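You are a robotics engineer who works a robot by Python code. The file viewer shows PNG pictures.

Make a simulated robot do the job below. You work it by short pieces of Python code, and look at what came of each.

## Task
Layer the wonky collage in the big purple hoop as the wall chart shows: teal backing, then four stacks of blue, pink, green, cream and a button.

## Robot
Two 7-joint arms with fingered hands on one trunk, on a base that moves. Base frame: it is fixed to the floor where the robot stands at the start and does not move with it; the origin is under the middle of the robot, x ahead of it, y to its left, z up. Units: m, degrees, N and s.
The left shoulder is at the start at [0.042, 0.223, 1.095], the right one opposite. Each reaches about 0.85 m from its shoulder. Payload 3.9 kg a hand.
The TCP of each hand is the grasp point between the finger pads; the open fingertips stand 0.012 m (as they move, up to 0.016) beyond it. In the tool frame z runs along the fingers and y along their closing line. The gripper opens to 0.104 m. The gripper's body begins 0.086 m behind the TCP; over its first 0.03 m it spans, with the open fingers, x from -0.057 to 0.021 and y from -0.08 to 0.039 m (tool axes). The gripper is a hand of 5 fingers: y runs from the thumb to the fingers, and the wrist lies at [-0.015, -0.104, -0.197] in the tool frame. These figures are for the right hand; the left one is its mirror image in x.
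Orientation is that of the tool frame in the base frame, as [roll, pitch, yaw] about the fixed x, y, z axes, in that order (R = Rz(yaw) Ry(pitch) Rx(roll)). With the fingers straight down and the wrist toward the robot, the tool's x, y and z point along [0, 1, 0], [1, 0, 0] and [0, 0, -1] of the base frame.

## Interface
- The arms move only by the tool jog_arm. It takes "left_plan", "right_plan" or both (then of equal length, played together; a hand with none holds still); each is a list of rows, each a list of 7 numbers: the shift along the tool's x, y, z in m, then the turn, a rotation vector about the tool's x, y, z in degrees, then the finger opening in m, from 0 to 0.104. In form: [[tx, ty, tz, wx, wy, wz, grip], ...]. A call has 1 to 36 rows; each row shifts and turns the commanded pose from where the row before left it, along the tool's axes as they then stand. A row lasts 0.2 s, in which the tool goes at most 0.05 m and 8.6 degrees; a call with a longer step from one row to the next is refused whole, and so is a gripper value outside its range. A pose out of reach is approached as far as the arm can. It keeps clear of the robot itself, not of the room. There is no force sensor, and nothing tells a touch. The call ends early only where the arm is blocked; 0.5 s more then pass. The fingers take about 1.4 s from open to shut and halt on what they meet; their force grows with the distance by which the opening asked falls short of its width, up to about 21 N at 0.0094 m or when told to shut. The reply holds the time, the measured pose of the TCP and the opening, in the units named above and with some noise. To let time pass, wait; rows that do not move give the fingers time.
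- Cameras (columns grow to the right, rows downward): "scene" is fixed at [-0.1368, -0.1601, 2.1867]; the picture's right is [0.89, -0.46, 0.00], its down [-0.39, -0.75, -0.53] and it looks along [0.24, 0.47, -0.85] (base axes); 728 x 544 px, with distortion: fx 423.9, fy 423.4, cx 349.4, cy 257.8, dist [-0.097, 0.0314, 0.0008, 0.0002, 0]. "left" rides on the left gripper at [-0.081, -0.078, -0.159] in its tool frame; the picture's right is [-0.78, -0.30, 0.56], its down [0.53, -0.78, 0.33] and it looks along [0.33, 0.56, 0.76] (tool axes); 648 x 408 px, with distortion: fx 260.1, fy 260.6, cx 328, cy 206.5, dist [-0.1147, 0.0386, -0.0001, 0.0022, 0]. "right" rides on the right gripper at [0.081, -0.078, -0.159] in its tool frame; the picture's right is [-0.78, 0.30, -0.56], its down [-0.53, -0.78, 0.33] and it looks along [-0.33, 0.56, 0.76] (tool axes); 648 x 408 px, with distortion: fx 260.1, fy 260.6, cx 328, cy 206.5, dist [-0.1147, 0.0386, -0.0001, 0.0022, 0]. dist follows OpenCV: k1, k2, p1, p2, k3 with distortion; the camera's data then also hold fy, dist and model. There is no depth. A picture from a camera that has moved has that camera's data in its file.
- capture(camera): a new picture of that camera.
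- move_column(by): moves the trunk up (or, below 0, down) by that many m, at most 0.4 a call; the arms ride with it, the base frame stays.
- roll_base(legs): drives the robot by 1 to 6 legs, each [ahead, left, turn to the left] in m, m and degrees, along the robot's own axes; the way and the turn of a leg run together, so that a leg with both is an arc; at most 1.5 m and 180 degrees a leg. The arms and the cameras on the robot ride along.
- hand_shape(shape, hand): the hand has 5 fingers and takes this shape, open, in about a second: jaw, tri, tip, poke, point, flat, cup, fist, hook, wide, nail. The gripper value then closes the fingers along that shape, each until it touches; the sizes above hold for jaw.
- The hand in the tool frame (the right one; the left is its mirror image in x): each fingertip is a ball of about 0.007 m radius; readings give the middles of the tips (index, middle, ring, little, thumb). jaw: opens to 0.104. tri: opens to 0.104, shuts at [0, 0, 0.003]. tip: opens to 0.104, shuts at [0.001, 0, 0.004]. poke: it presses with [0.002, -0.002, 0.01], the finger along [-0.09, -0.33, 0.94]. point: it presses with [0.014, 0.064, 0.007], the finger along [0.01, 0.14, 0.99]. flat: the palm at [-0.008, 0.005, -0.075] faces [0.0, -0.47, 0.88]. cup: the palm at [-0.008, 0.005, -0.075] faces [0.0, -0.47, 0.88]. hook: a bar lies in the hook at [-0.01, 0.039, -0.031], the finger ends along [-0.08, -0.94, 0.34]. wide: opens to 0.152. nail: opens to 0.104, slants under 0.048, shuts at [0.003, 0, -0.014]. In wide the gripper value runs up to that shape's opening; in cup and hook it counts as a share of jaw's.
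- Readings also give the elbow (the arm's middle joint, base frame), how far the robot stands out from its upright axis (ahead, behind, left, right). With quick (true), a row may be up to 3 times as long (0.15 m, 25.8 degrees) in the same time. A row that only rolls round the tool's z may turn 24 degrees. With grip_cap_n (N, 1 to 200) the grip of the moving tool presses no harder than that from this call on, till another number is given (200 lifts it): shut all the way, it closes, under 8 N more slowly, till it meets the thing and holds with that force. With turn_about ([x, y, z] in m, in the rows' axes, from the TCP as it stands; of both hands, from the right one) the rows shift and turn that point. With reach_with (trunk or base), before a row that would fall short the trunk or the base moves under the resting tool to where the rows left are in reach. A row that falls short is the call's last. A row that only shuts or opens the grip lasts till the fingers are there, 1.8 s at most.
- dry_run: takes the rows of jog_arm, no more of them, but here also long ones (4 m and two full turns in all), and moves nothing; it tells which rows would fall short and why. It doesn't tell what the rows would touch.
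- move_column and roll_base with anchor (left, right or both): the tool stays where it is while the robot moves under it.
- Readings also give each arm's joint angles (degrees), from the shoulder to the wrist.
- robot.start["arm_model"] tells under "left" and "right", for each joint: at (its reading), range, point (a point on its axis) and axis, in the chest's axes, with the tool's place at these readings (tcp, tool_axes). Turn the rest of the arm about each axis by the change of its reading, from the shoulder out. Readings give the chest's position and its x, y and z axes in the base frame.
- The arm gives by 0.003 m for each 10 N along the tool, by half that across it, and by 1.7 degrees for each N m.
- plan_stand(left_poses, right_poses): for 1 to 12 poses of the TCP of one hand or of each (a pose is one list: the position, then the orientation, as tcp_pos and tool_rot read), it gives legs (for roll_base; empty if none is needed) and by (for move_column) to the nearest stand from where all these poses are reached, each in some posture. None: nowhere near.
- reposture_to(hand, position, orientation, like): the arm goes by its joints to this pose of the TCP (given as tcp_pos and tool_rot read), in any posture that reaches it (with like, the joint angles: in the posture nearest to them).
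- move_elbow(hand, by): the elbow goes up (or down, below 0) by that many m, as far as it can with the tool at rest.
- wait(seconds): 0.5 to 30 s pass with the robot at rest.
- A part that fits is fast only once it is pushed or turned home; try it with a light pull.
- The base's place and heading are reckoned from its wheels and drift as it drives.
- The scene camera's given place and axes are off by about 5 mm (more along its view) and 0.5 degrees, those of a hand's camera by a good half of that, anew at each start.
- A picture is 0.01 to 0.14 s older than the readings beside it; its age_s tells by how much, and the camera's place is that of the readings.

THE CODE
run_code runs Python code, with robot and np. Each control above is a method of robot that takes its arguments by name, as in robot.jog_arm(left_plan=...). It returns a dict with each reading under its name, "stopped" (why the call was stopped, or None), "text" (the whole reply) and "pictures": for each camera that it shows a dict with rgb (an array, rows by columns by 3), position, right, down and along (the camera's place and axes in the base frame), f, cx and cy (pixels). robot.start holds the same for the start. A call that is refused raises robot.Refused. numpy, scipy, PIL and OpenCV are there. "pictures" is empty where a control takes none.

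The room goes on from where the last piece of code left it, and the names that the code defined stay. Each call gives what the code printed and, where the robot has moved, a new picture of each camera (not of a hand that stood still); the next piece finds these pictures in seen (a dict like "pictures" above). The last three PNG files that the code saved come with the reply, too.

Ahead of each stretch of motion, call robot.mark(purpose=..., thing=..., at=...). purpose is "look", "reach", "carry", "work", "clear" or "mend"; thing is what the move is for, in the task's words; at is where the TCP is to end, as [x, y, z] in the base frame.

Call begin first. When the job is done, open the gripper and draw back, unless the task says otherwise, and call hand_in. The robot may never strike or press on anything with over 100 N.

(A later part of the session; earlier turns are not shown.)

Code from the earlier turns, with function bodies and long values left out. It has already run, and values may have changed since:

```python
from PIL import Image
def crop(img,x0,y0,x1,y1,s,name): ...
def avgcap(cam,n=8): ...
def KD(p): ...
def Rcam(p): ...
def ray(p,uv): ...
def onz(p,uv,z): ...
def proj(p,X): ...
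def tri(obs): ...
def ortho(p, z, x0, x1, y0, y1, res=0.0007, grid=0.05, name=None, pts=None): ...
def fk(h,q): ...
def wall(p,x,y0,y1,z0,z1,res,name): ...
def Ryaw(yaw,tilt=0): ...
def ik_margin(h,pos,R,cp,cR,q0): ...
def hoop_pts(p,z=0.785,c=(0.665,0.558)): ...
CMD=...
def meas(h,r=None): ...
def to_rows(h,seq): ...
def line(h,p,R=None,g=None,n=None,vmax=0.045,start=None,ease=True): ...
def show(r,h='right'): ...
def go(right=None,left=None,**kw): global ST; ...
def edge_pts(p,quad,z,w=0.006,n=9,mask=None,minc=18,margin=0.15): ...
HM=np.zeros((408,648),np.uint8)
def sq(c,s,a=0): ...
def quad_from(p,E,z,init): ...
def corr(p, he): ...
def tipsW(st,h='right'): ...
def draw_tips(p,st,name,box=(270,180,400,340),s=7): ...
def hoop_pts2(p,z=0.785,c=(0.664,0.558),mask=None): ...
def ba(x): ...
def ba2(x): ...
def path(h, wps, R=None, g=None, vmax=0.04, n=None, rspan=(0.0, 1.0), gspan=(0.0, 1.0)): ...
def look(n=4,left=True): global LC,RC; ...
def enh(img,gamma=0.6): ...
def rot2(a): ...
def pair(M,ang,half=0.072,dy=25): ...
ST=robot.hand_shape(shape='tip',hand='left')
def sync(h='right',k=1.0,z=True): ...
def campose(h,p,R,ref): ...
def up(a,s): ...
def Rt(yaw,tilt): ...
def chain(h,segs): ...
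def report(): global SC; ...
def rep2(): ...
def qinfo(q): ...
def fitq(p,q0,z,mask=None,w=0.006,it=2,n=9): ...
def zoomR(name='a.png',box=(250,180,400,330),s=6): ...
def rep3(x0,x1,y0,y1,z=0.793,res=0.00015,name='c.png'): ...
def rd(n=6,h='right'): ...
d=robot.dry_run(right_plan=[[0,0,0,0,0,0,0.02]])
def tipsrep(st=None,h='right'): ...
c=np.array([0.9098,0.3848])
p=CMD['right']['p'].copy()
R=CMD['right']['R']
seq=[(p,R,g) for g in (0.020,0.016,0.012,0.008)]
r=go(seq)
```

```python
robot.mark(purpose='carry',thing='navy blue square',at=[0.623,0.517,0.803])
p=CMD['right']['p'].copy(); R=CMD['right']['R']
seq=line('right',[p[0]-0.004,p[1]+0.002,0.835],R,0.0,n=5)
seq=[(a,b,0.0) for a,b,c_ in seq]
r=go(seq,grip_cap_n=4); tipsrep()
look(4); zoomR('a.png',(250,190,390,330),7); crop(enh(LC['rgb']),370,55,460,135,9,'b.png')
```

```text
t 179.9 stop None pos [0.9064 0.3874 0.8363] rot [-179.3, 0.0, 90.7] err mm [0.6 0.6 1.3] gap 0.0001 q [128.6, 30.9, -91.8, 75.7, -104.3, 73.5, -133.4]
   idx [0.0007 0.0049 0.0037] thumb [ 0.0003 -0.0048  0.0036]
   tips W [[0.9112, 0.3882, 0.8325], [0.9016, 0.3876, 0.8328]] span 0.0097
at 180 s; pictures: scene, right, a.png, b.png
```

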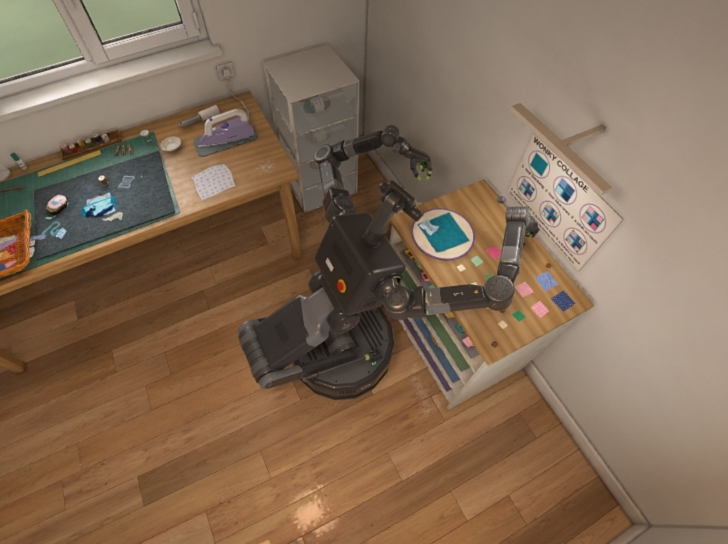

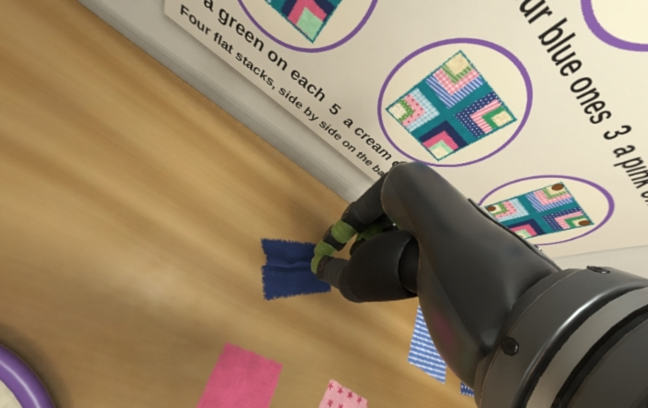

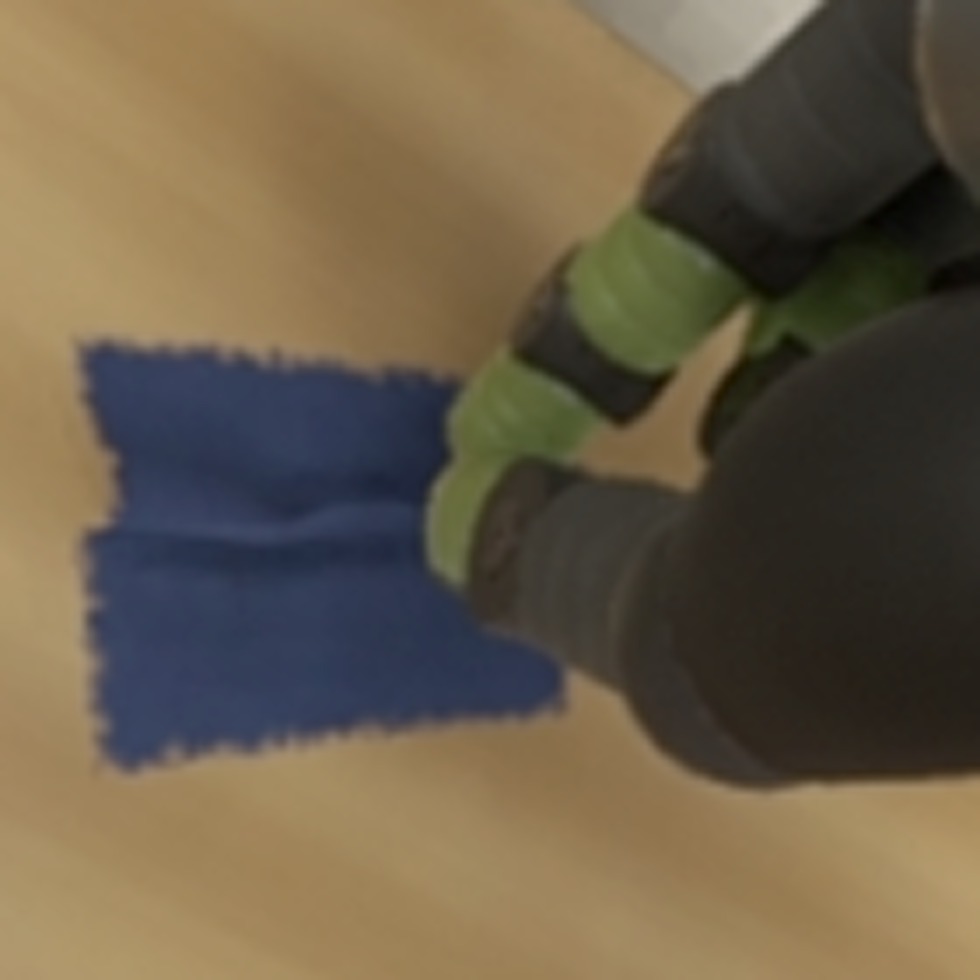

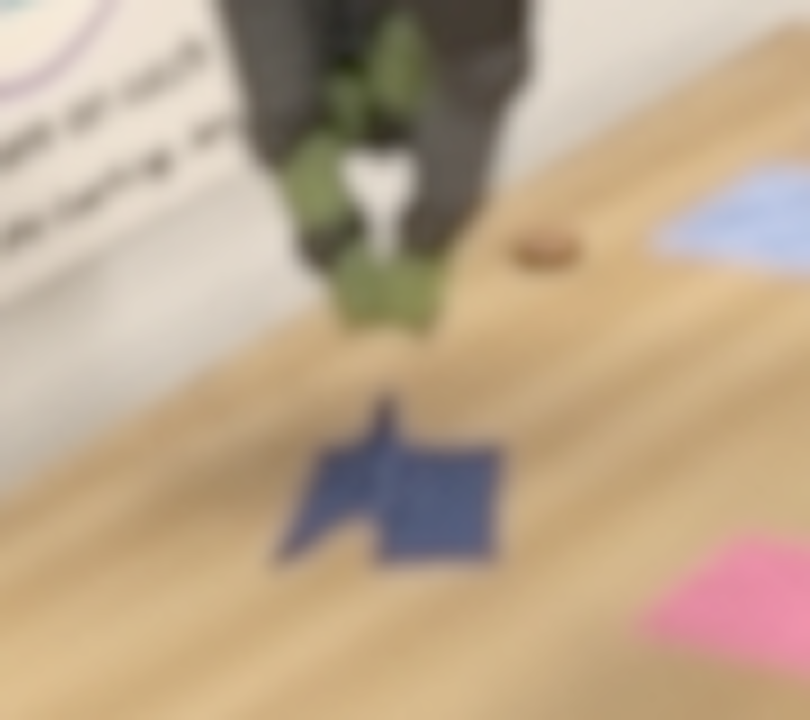

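```python
look(10)
P=tipsW(ST)[[0,4]]
a=ortho(RC,0.7805,0.85,0.97,0.325,0.445,res=0.00015,grid=0.01,pts=P); b=ortho(LC,0.7805,0.85,0.97,0.325,0.445,res=0.00015,grid=0.01,pts=P)
Image.fromarray(enh(np.hstack([a,b]),0.55)).save('a.png')
crop(enh(RC['rgb'],0.5),250,225,345,310,12,'b.png'); crop(enh(LC['rgb'],0.6),395,90,445,135,20,'c.png')
```

```text
at 180 s; pictures: a.png, b.png, c.png
```

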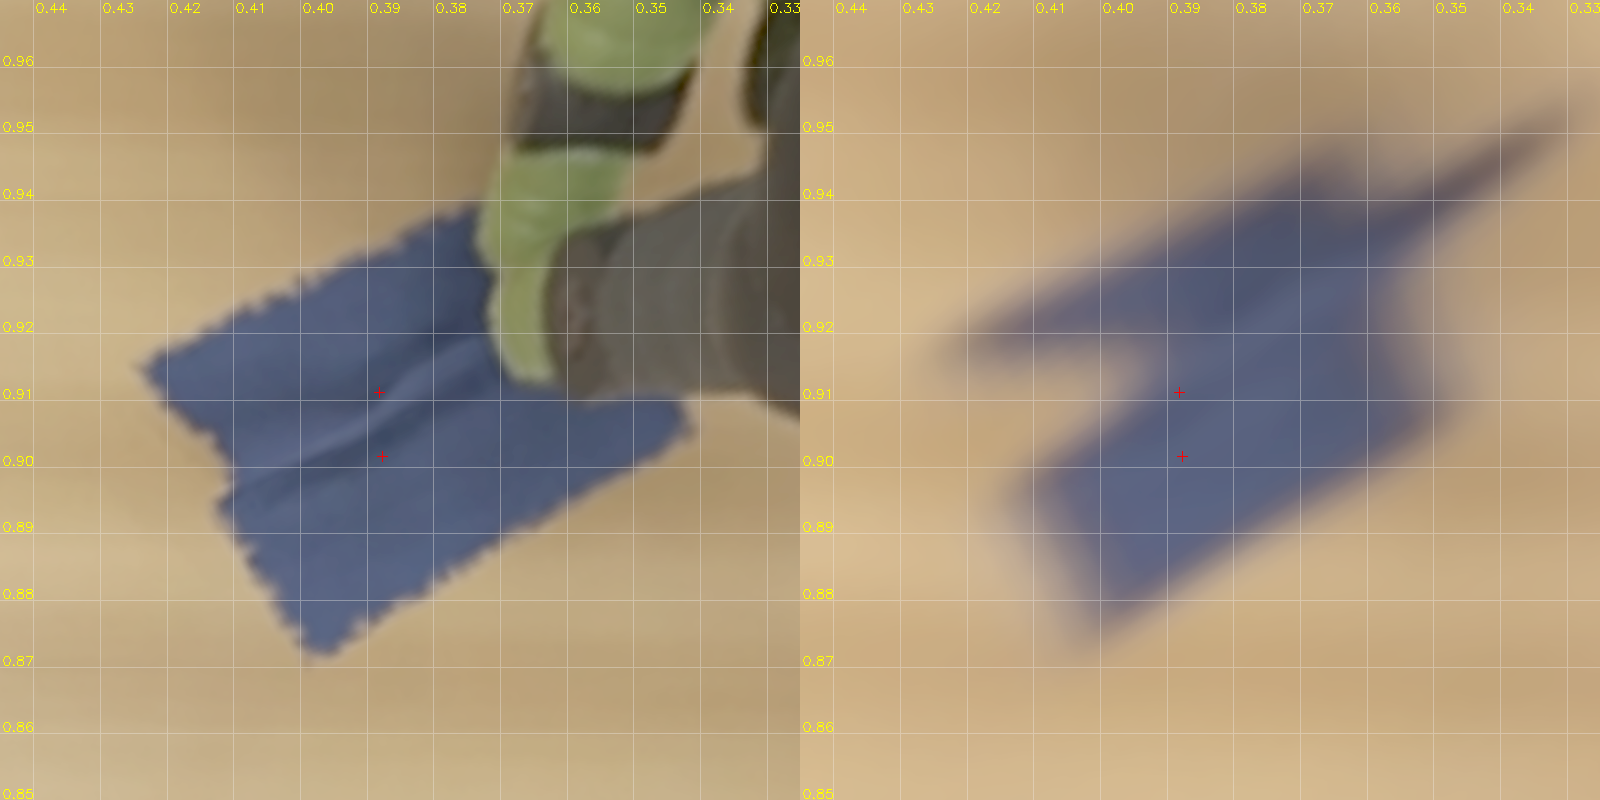

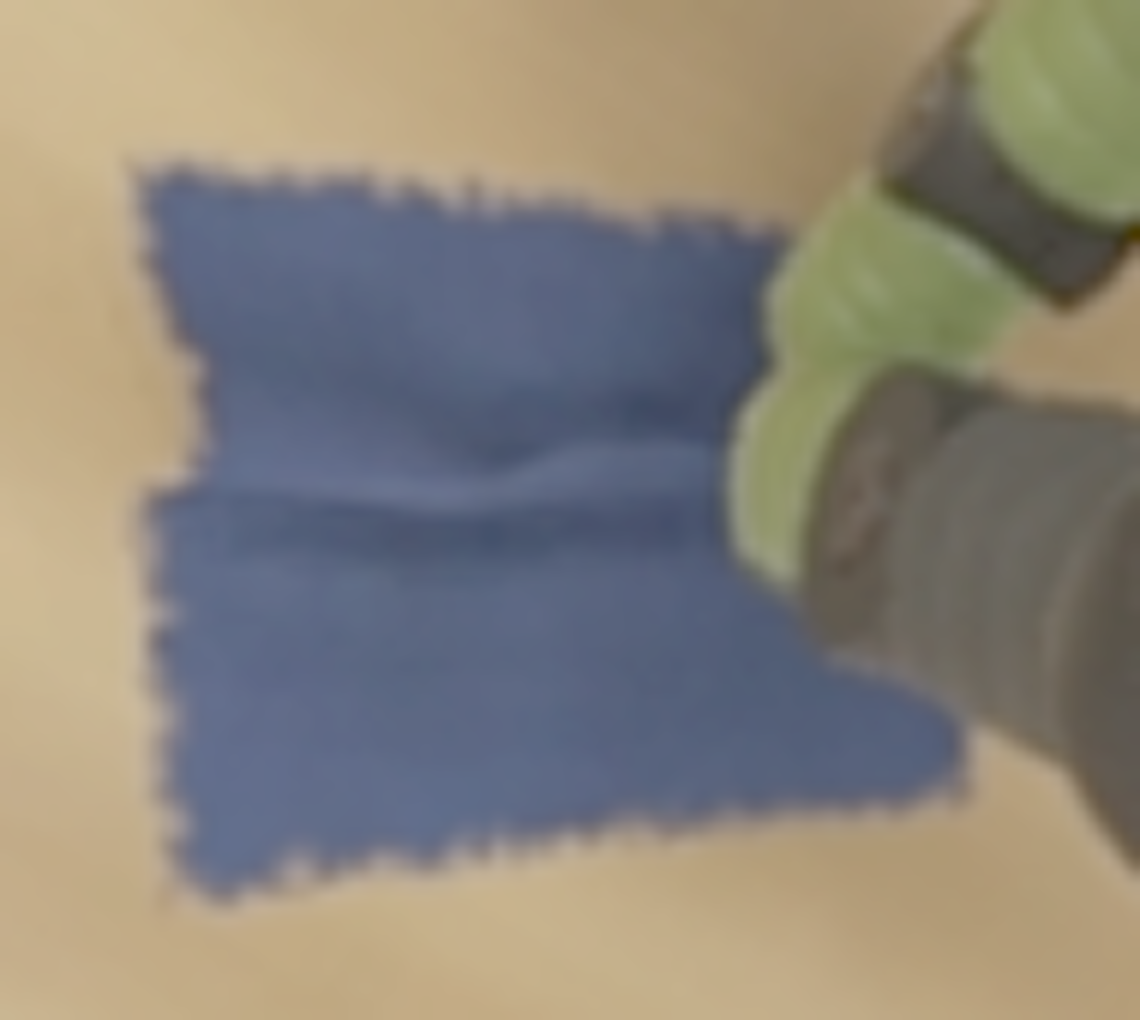

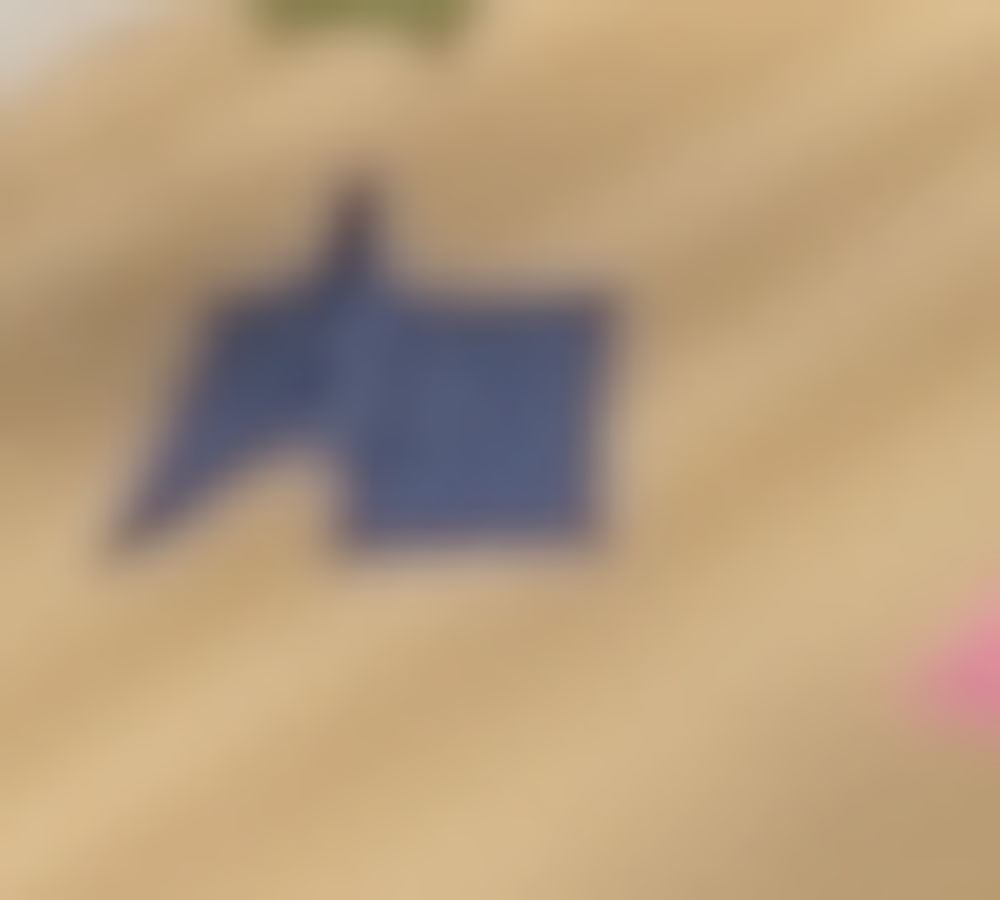

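```python
sync('right')
c=np.array([0.9105,0.3825]); R=Rt(119,0.5)
robot.mark(purpose='mend',thing='navy blue square',at=[c[0],c[1],0.791])
seq=chain('right',[lambda: line('right',[c[0],c[1],0.808],R,0.017,n=5),
                   lambda: line('right',[c[0],c[1],0.7895],R,0.017,n=4)])
seq=[(a,b,0.017) for a,b,_ in seq]
d=robot.dry_run(right_plan=to_rows('right',seq)); print(d['text'])
if 'every row is in reach' in d['text']:
    r=go(seq,grip_cap_n=8); tipsrep()
    look(4); crop(enh(RC['rgb'],0.55),250,190,390,330,7,'a.png'); crop(enh(LC['rgb'],0.6),380,70,460,140,12,'b.png')
```

```text
every row is in reach
right fingertips at the last pose, as now bent (base frame): [[0.914, 0.386, 0.785], [0.912, 0.373, 0.839], [0.917, 0.358, 0.847], [0.921, 0.348, 0.854], [0.906, 0.38, 0.786]]
t 182.0 stop None pos [0.9114 0.383  0.7921] rot [-179.8, -0.1, 119.0] err mm [0.9 0.5 2.6] gap 0.018 q [119.9, 34.7, -86.0, 71.8, -92.5, 63.0, -170.4]
   idx [-0.0001  0.0149  0.0039] thumb [ 0.0001 -0.0158  0.0029]
   tips W [[0.9245, 0.3901, 0.7881], [0.8975, 0.3754, 0.7893]] span 0.0307
at 182 s; pictures: scene, right, a.png, b.png
```

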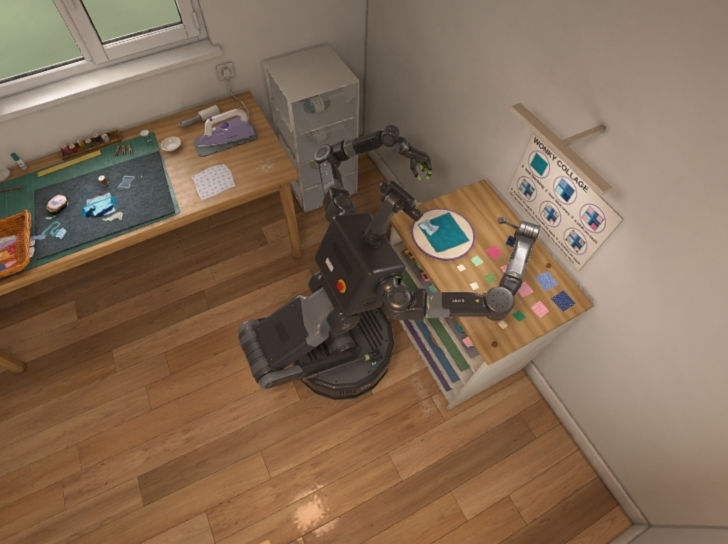

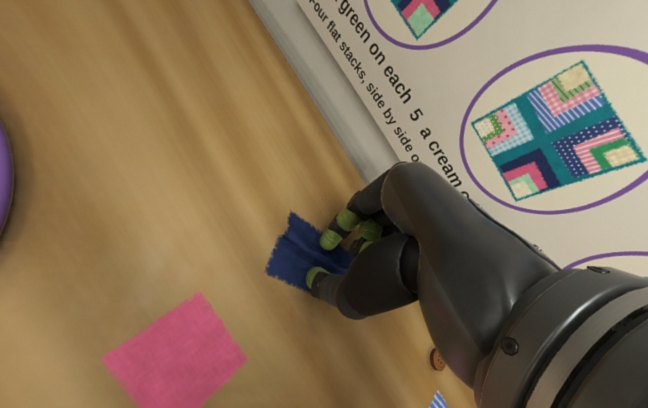

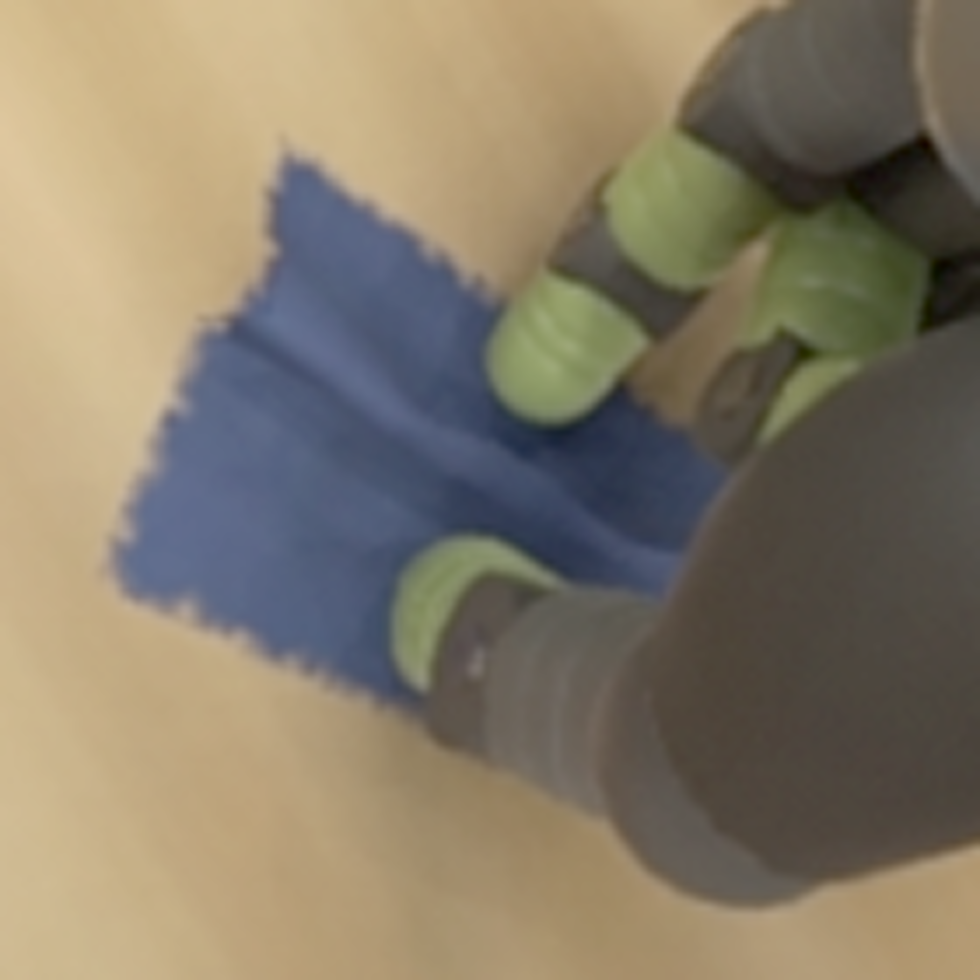

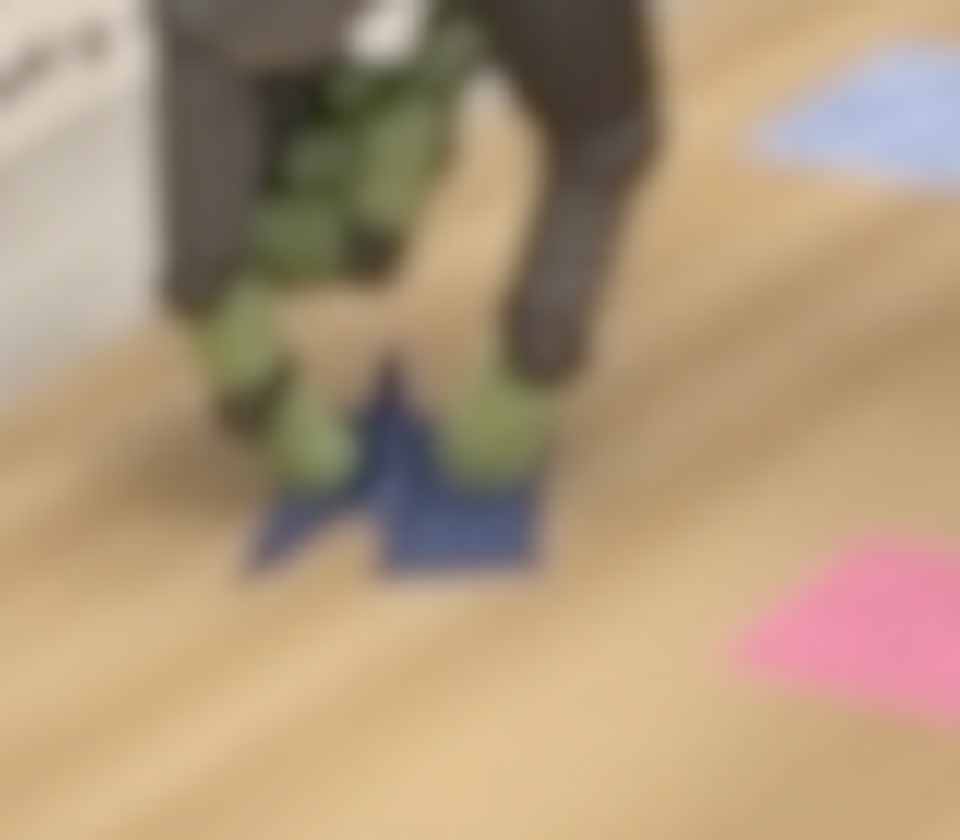

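```python
p=CMD['right']['p'].copy(); R=CMD['right']['R']
r=go([(p,R,0.0)]); tipsrep()
look(4); crop(enh(RC['rgb'],0.55),250,190,390,330,7,'a.png'); crop(enh(LC['rgb'],0.6),380,70,460,140,12,'b.png')
```

```text
t 182.8 stop None pos [0.9129 0.3837 0.793 ] rot [179.9, -0.2, 118.9] err mm [2.4 1.2 3.5] gap 0.0044 q [119.9, 34.6, -86.0, 71.7, -92.5, 62.9, -170.4]
   idx [0.0008 0.0097 0.0052] thumb [-0.0002 -0.0098  0.0034]
   tips W [[0.921, 0.3891, 0.7878], [0.9044, 0.3788, 0.7896]] span 0.0196
at 183 s; pictures: scene, right, a.png, b.png
```

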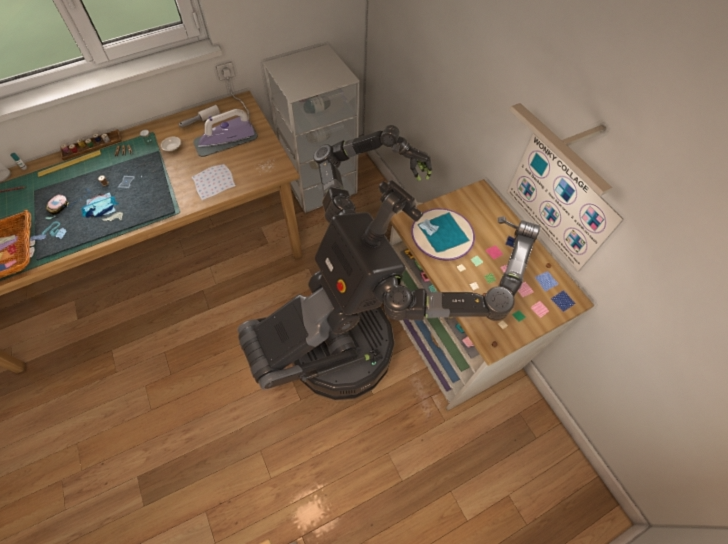

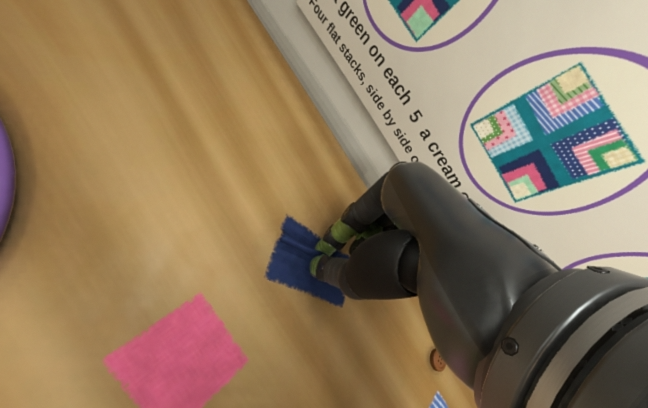

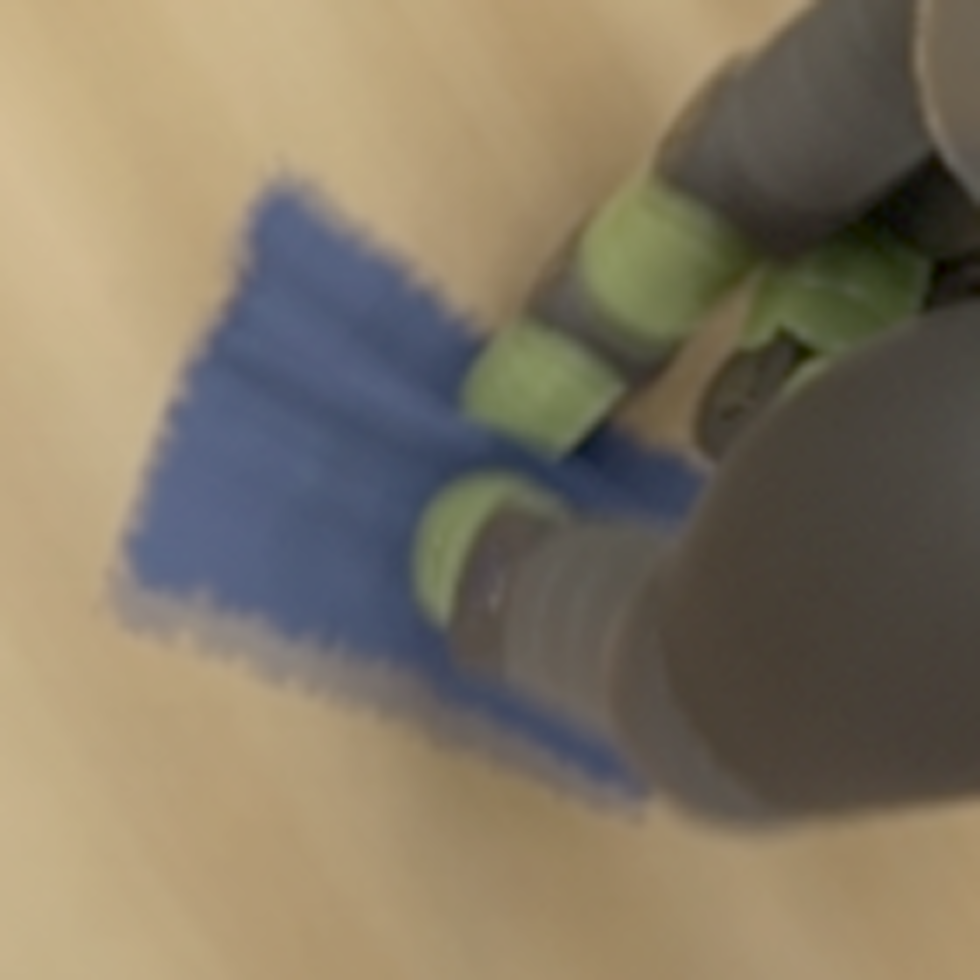

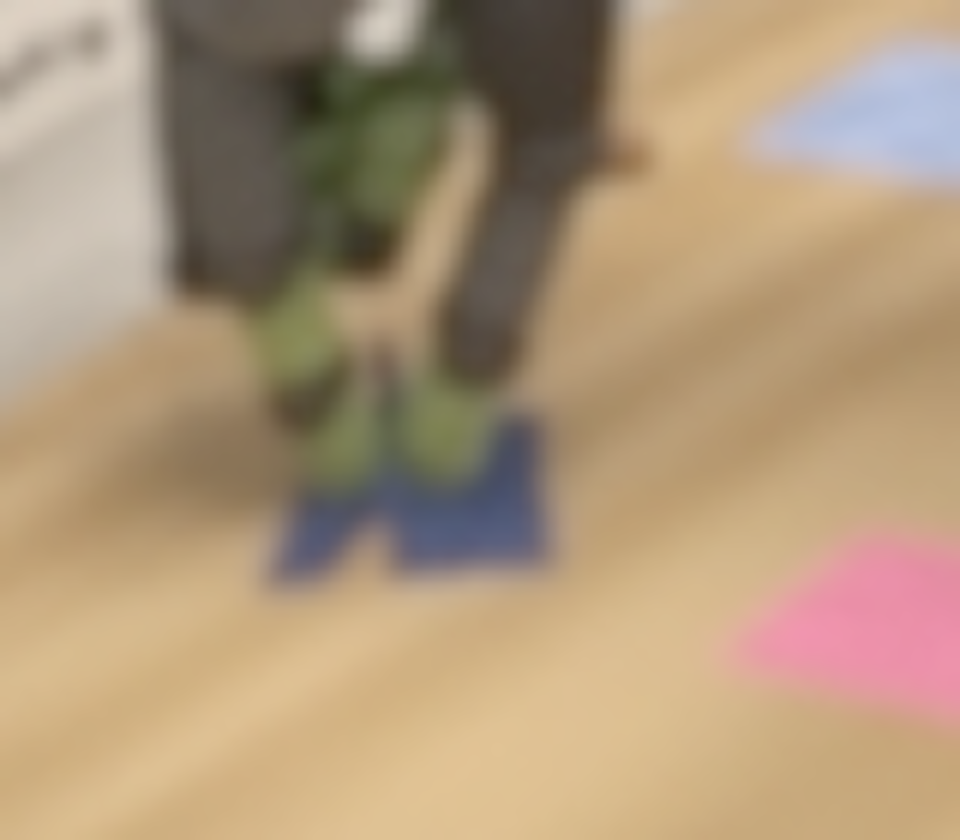

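```python
def bent(h='right'):
    d=robot.dry_run(**{h+'_plan':[[0,0,0,0,0,0,float(CMD[h]['g'])]]})
    F=np.array(d[h+' fingertips at the last pose, as now bent (base frame)'])[[0,4]]
    print('   bent',F.tolist(),'span',round(float(np.linalg.norm(F[0]-F[1])),4)); return F
bent()
look(4); crop(enh(RC['rgb'],0.55),250,190,390,330,7,'a.png'); crop(enh(LC['rgb'],0.6),380,70,460,140,12,'b.png')
```

```text
bent [[0.916, 0.388, 0.784], [0.904, 0.379, 0.785]] span 0.015
at 186 s; pictures: scene, a.png, b.png
```

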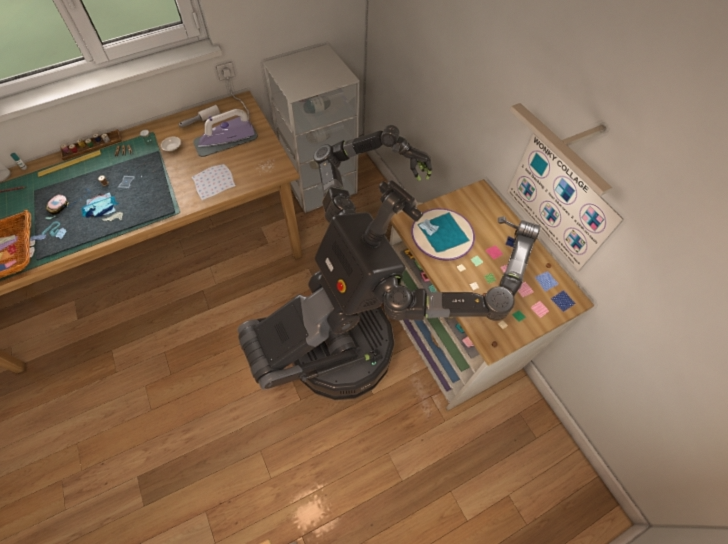

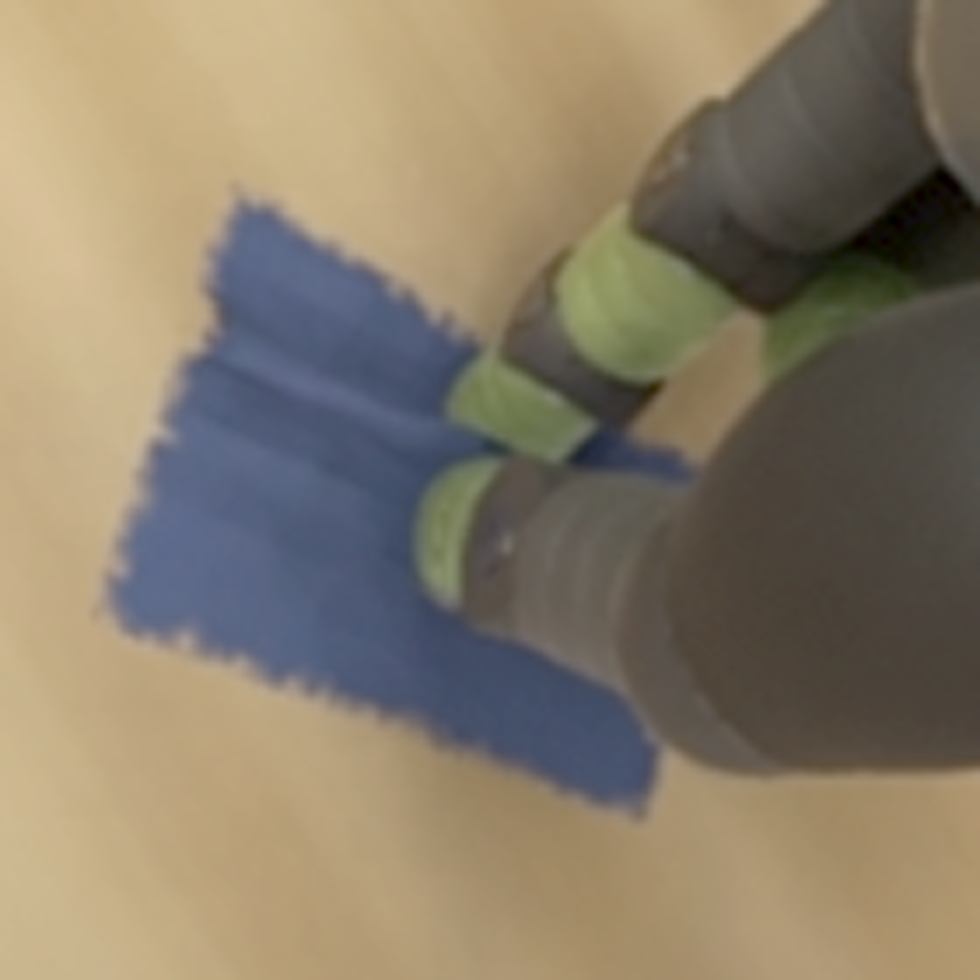

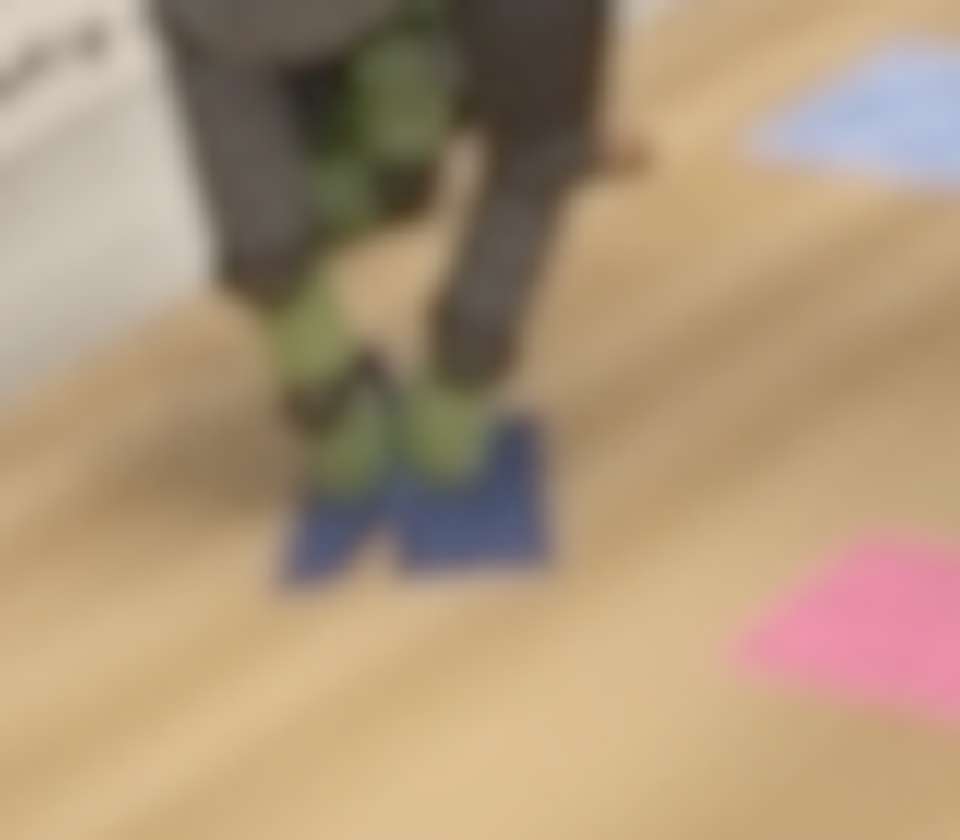

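```python
robot.mark(purpose='carry',thing='navy blue square',at=[0.623,0.517,0.803])
p=CMD['right']['p'].copy(); R=CMD['right']['R']
seq=line('right',[p[0]-0.004,p[1]+0.002,0.838],Rt(112,0.5),0.0,n=7)
r=go(seq); tipsrep()
look(4); crop(enh(RC['rgb'],0.55),250,190,390,330,7,'a.png'); crop(enh(LC['rgb'],0.6),380,60,460,130,12,'b.png')
```

```text
t 187.9 stop None pos [0.9068 0.3843 0.8379] rot [-179.6, 0.0, 112.1] err mm [ 0.3 -0.2 -0.1] gap 0.0 q [126.3, 33.6, -88.0, 72.2, -93.4, 67.4, -161.3]
   idx [0.0015 0.0083 0.0053] thumb [ 0.0002 -0.0065  0.0038]
   tips W [[0.9139, 0.3888, 0.8325], [0.9007, 0.382, 0.8341]] span 0.0149
at 188 s; pictures: scene, right, a.png, b.png
```

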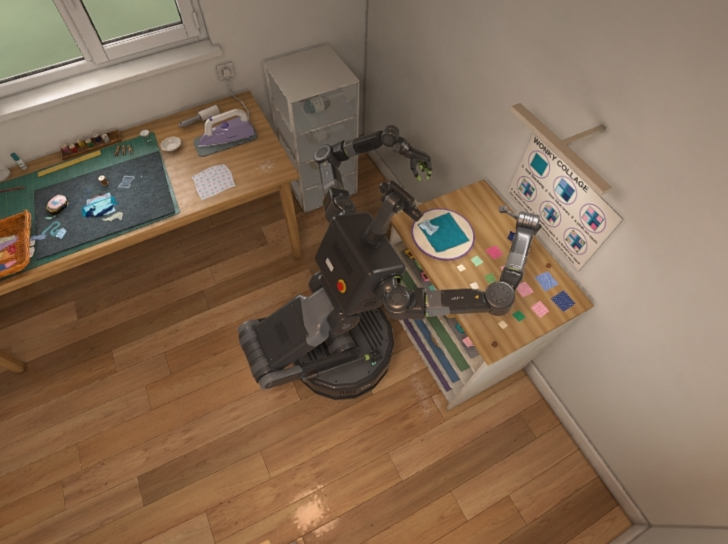

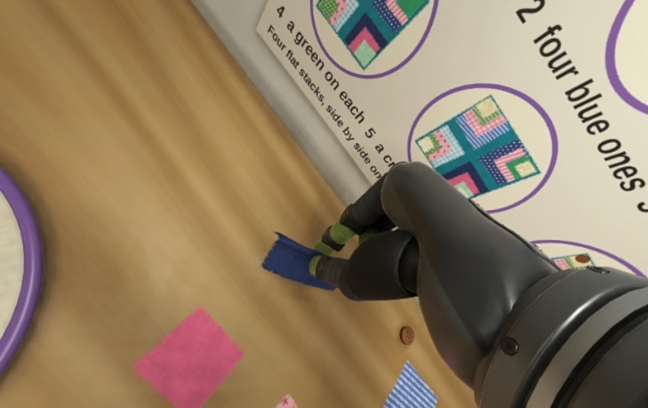

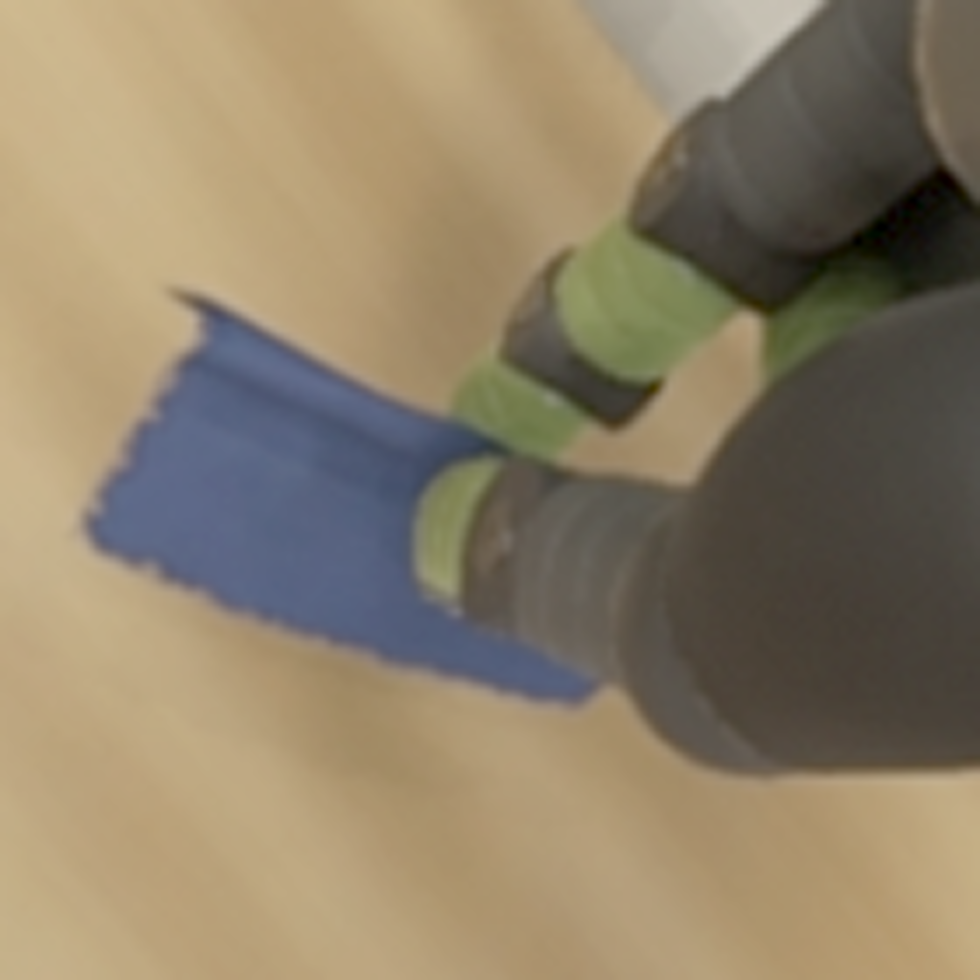

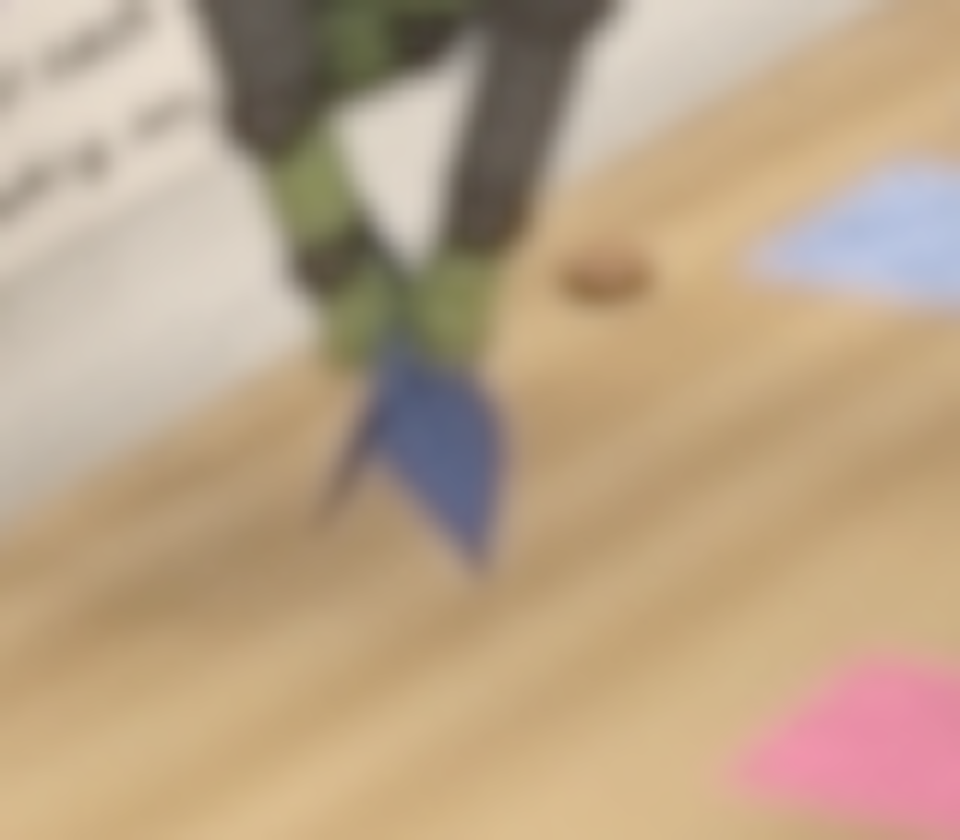

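```python
def tool_xy(pix,ztool,pic=None,st=None):
    pic=pic or RC; p,R=meas('right',st or ST)
    d=ray(pic,np.array(pix,float))@R; o=R.T@(np.array(pic['position'])-p)
    t=(ztool-o[2])/d[:,2]; return o[None,:2]+t[:,None]*d[:,:2]
pix=np.array([[240,200],[105,600],[650,815],[690,470],[400,720],[420,300]])/7+[250,190]-0.5
print(np.round(tool_xy(pix,0.0125)*1000,1))
sync('right')
tgt=np.array([0.6295,0.518,0.836])
seq=path('right',[[0.86,0.41,0.858],[0.69,0.495,0.856],tgt],R=Rt(88,0.5),g=0.0,vmax=0.04)
d=robot.dry_run(right_plan=to_rows('right',seq)); print(len(seq),d['text'])
if 'every row is in reach' in d['text']:
    robot.mark(purpose='carry',thing='navy blue square',at=[0.6295,0.518,0.803])
    r=go(seq); tipsrep()
    look(4); crop(enh(RC['rgb'],0.6),220,170,400,350,5.5,'a.png'); crop(enh(LC['rgb'],0.6),460,130,600,250,8,'b.png')
```

```text
[[ 38.   15.7]
 [ 33.1 -29.7]
 [-34.7 -23.2]
 [-27.   16.9]
 [ -1.4 -26.5]
 [ 14.   17.1]]
12 every row is in reach
right fingertips at the last pose, as now bent (base frame): [[0.636, 0.52, 0.83], [0.627, 0.509, 0.894], [0.625, 0.493, 0.9], [0.623, 0.481, 0.906], [0.622, 0.518, 0.831]]
t 192.3 stop None pos [0.6305 0.5173 0.8355] rot [-179.9, 0.2, 88.2] err mm [ 1.  -0.7 -0.5] gap 0.0 q [140.8, 24.2, -88.7, 126.9, -97.4, 94.1, -76.0]
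   idx [0.0015 0.0083 0.0053] thumb [ 0.0002 -0.0065  0.0038]
   tips W [[0.6388, 0.5185, 0.8302], [0.624, 0.5177, 0.8317]] span 0.0149
at 192 s; pictures: scene, right, a.png, b.png
```

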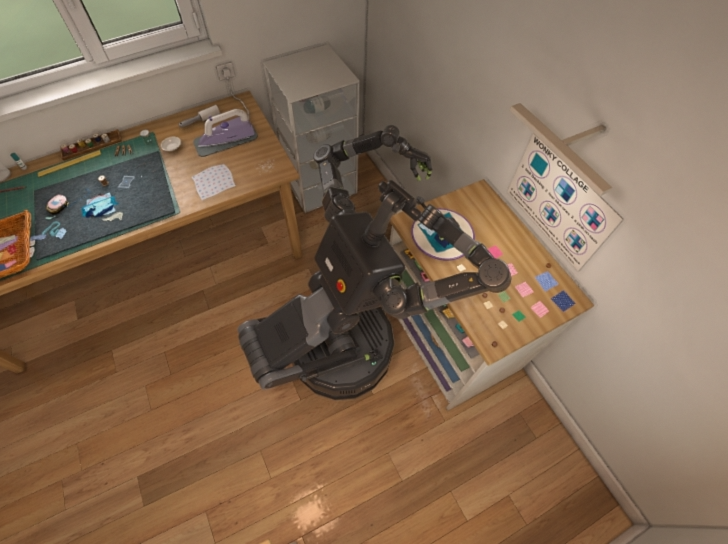

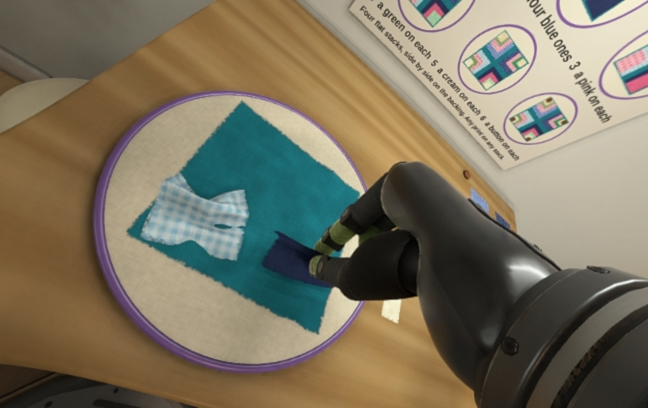

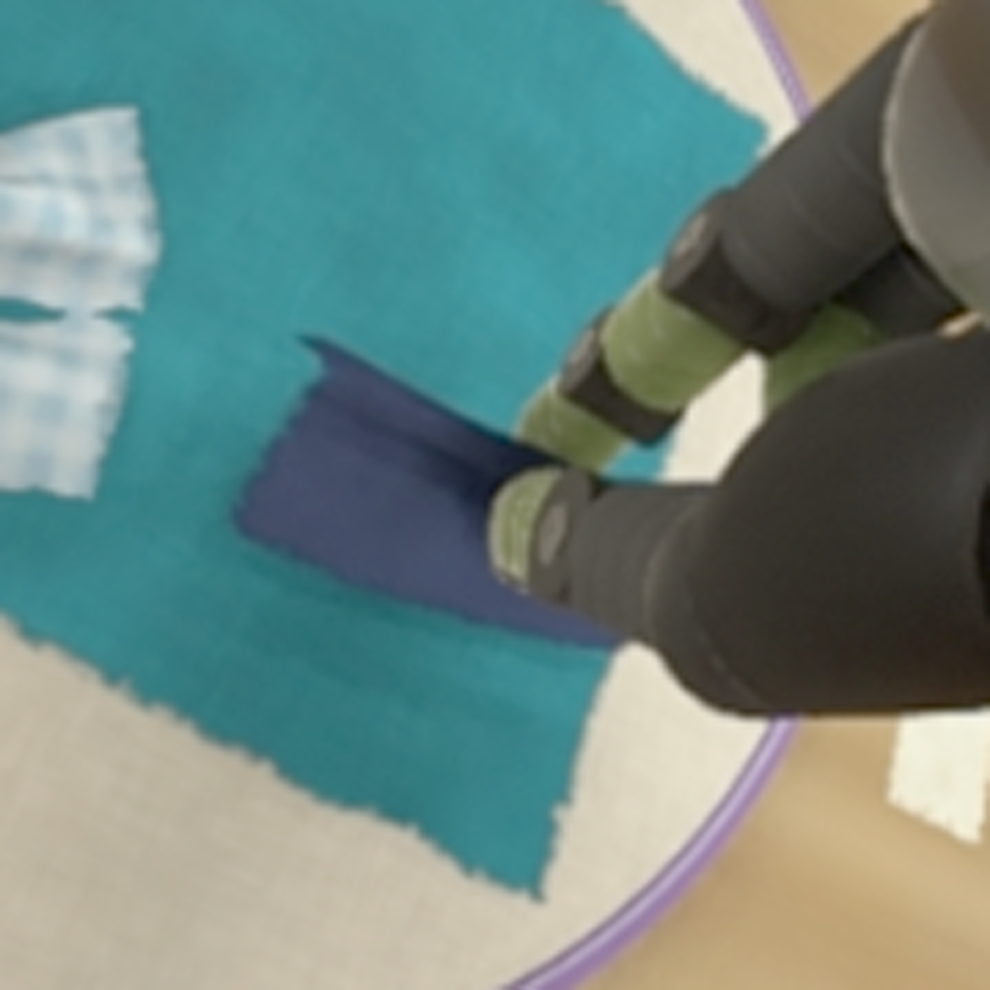

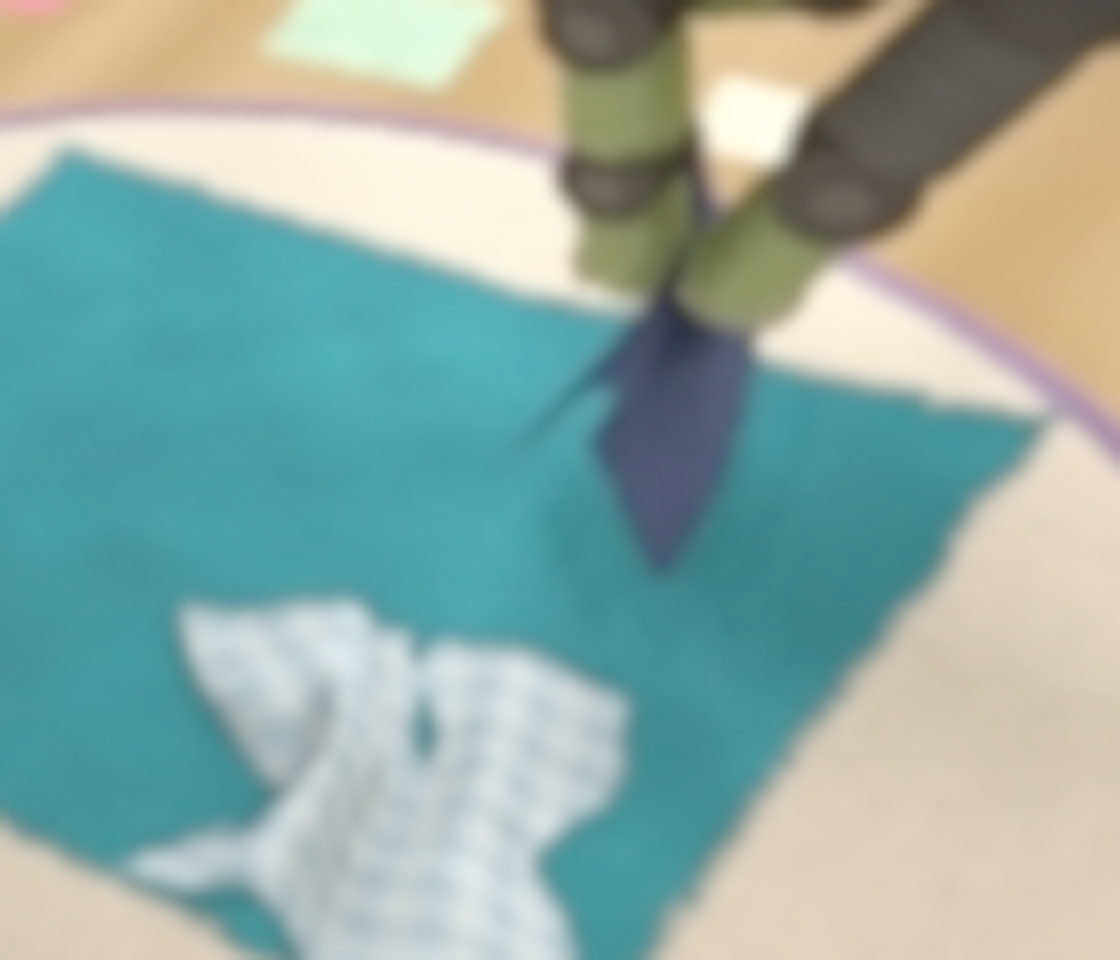

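```python
look(8)
TQ0=np.array([[0.749,0.639],[0.745,0.481],[0.585,0.481],[0.593,0.643]])
TQ,cnt=fitq(RC,TQ0,0.791,mask=HM,w=0.005,n=21); print(cnt,np.round(TQ,4))
TL,cnt=fitq(LC,TQ0+[0.004,0.002],0.791,w=0.007,n=21); print(cnt,np.round(TL,4))
a=ortho(RC,0.791,0.56,0.77,0.46,0.66,res=0.00025,grid=0.01,pts=TQ); b=ortho(LC,0.791,0.56,0.77,0.46,0.66,res=0.00025,grid=0.01,pts=TL)
Image.fromarray(enh(np.hstack([a,b]),0.7)).save('a.png')
```

```text
[20  0 19 21] [[0.7469 0.6338]
 [0.7393 0.4778]
 [0.5818 0.4777]
 [0.5921 0.6413]]
[21 19 21 21] [[0.752  0.6353]
 [0.7447 0.4803]
 [0.5891 0.4812]
 [0.5981 0.6415]]
at 192 s; pictures: a.png
```

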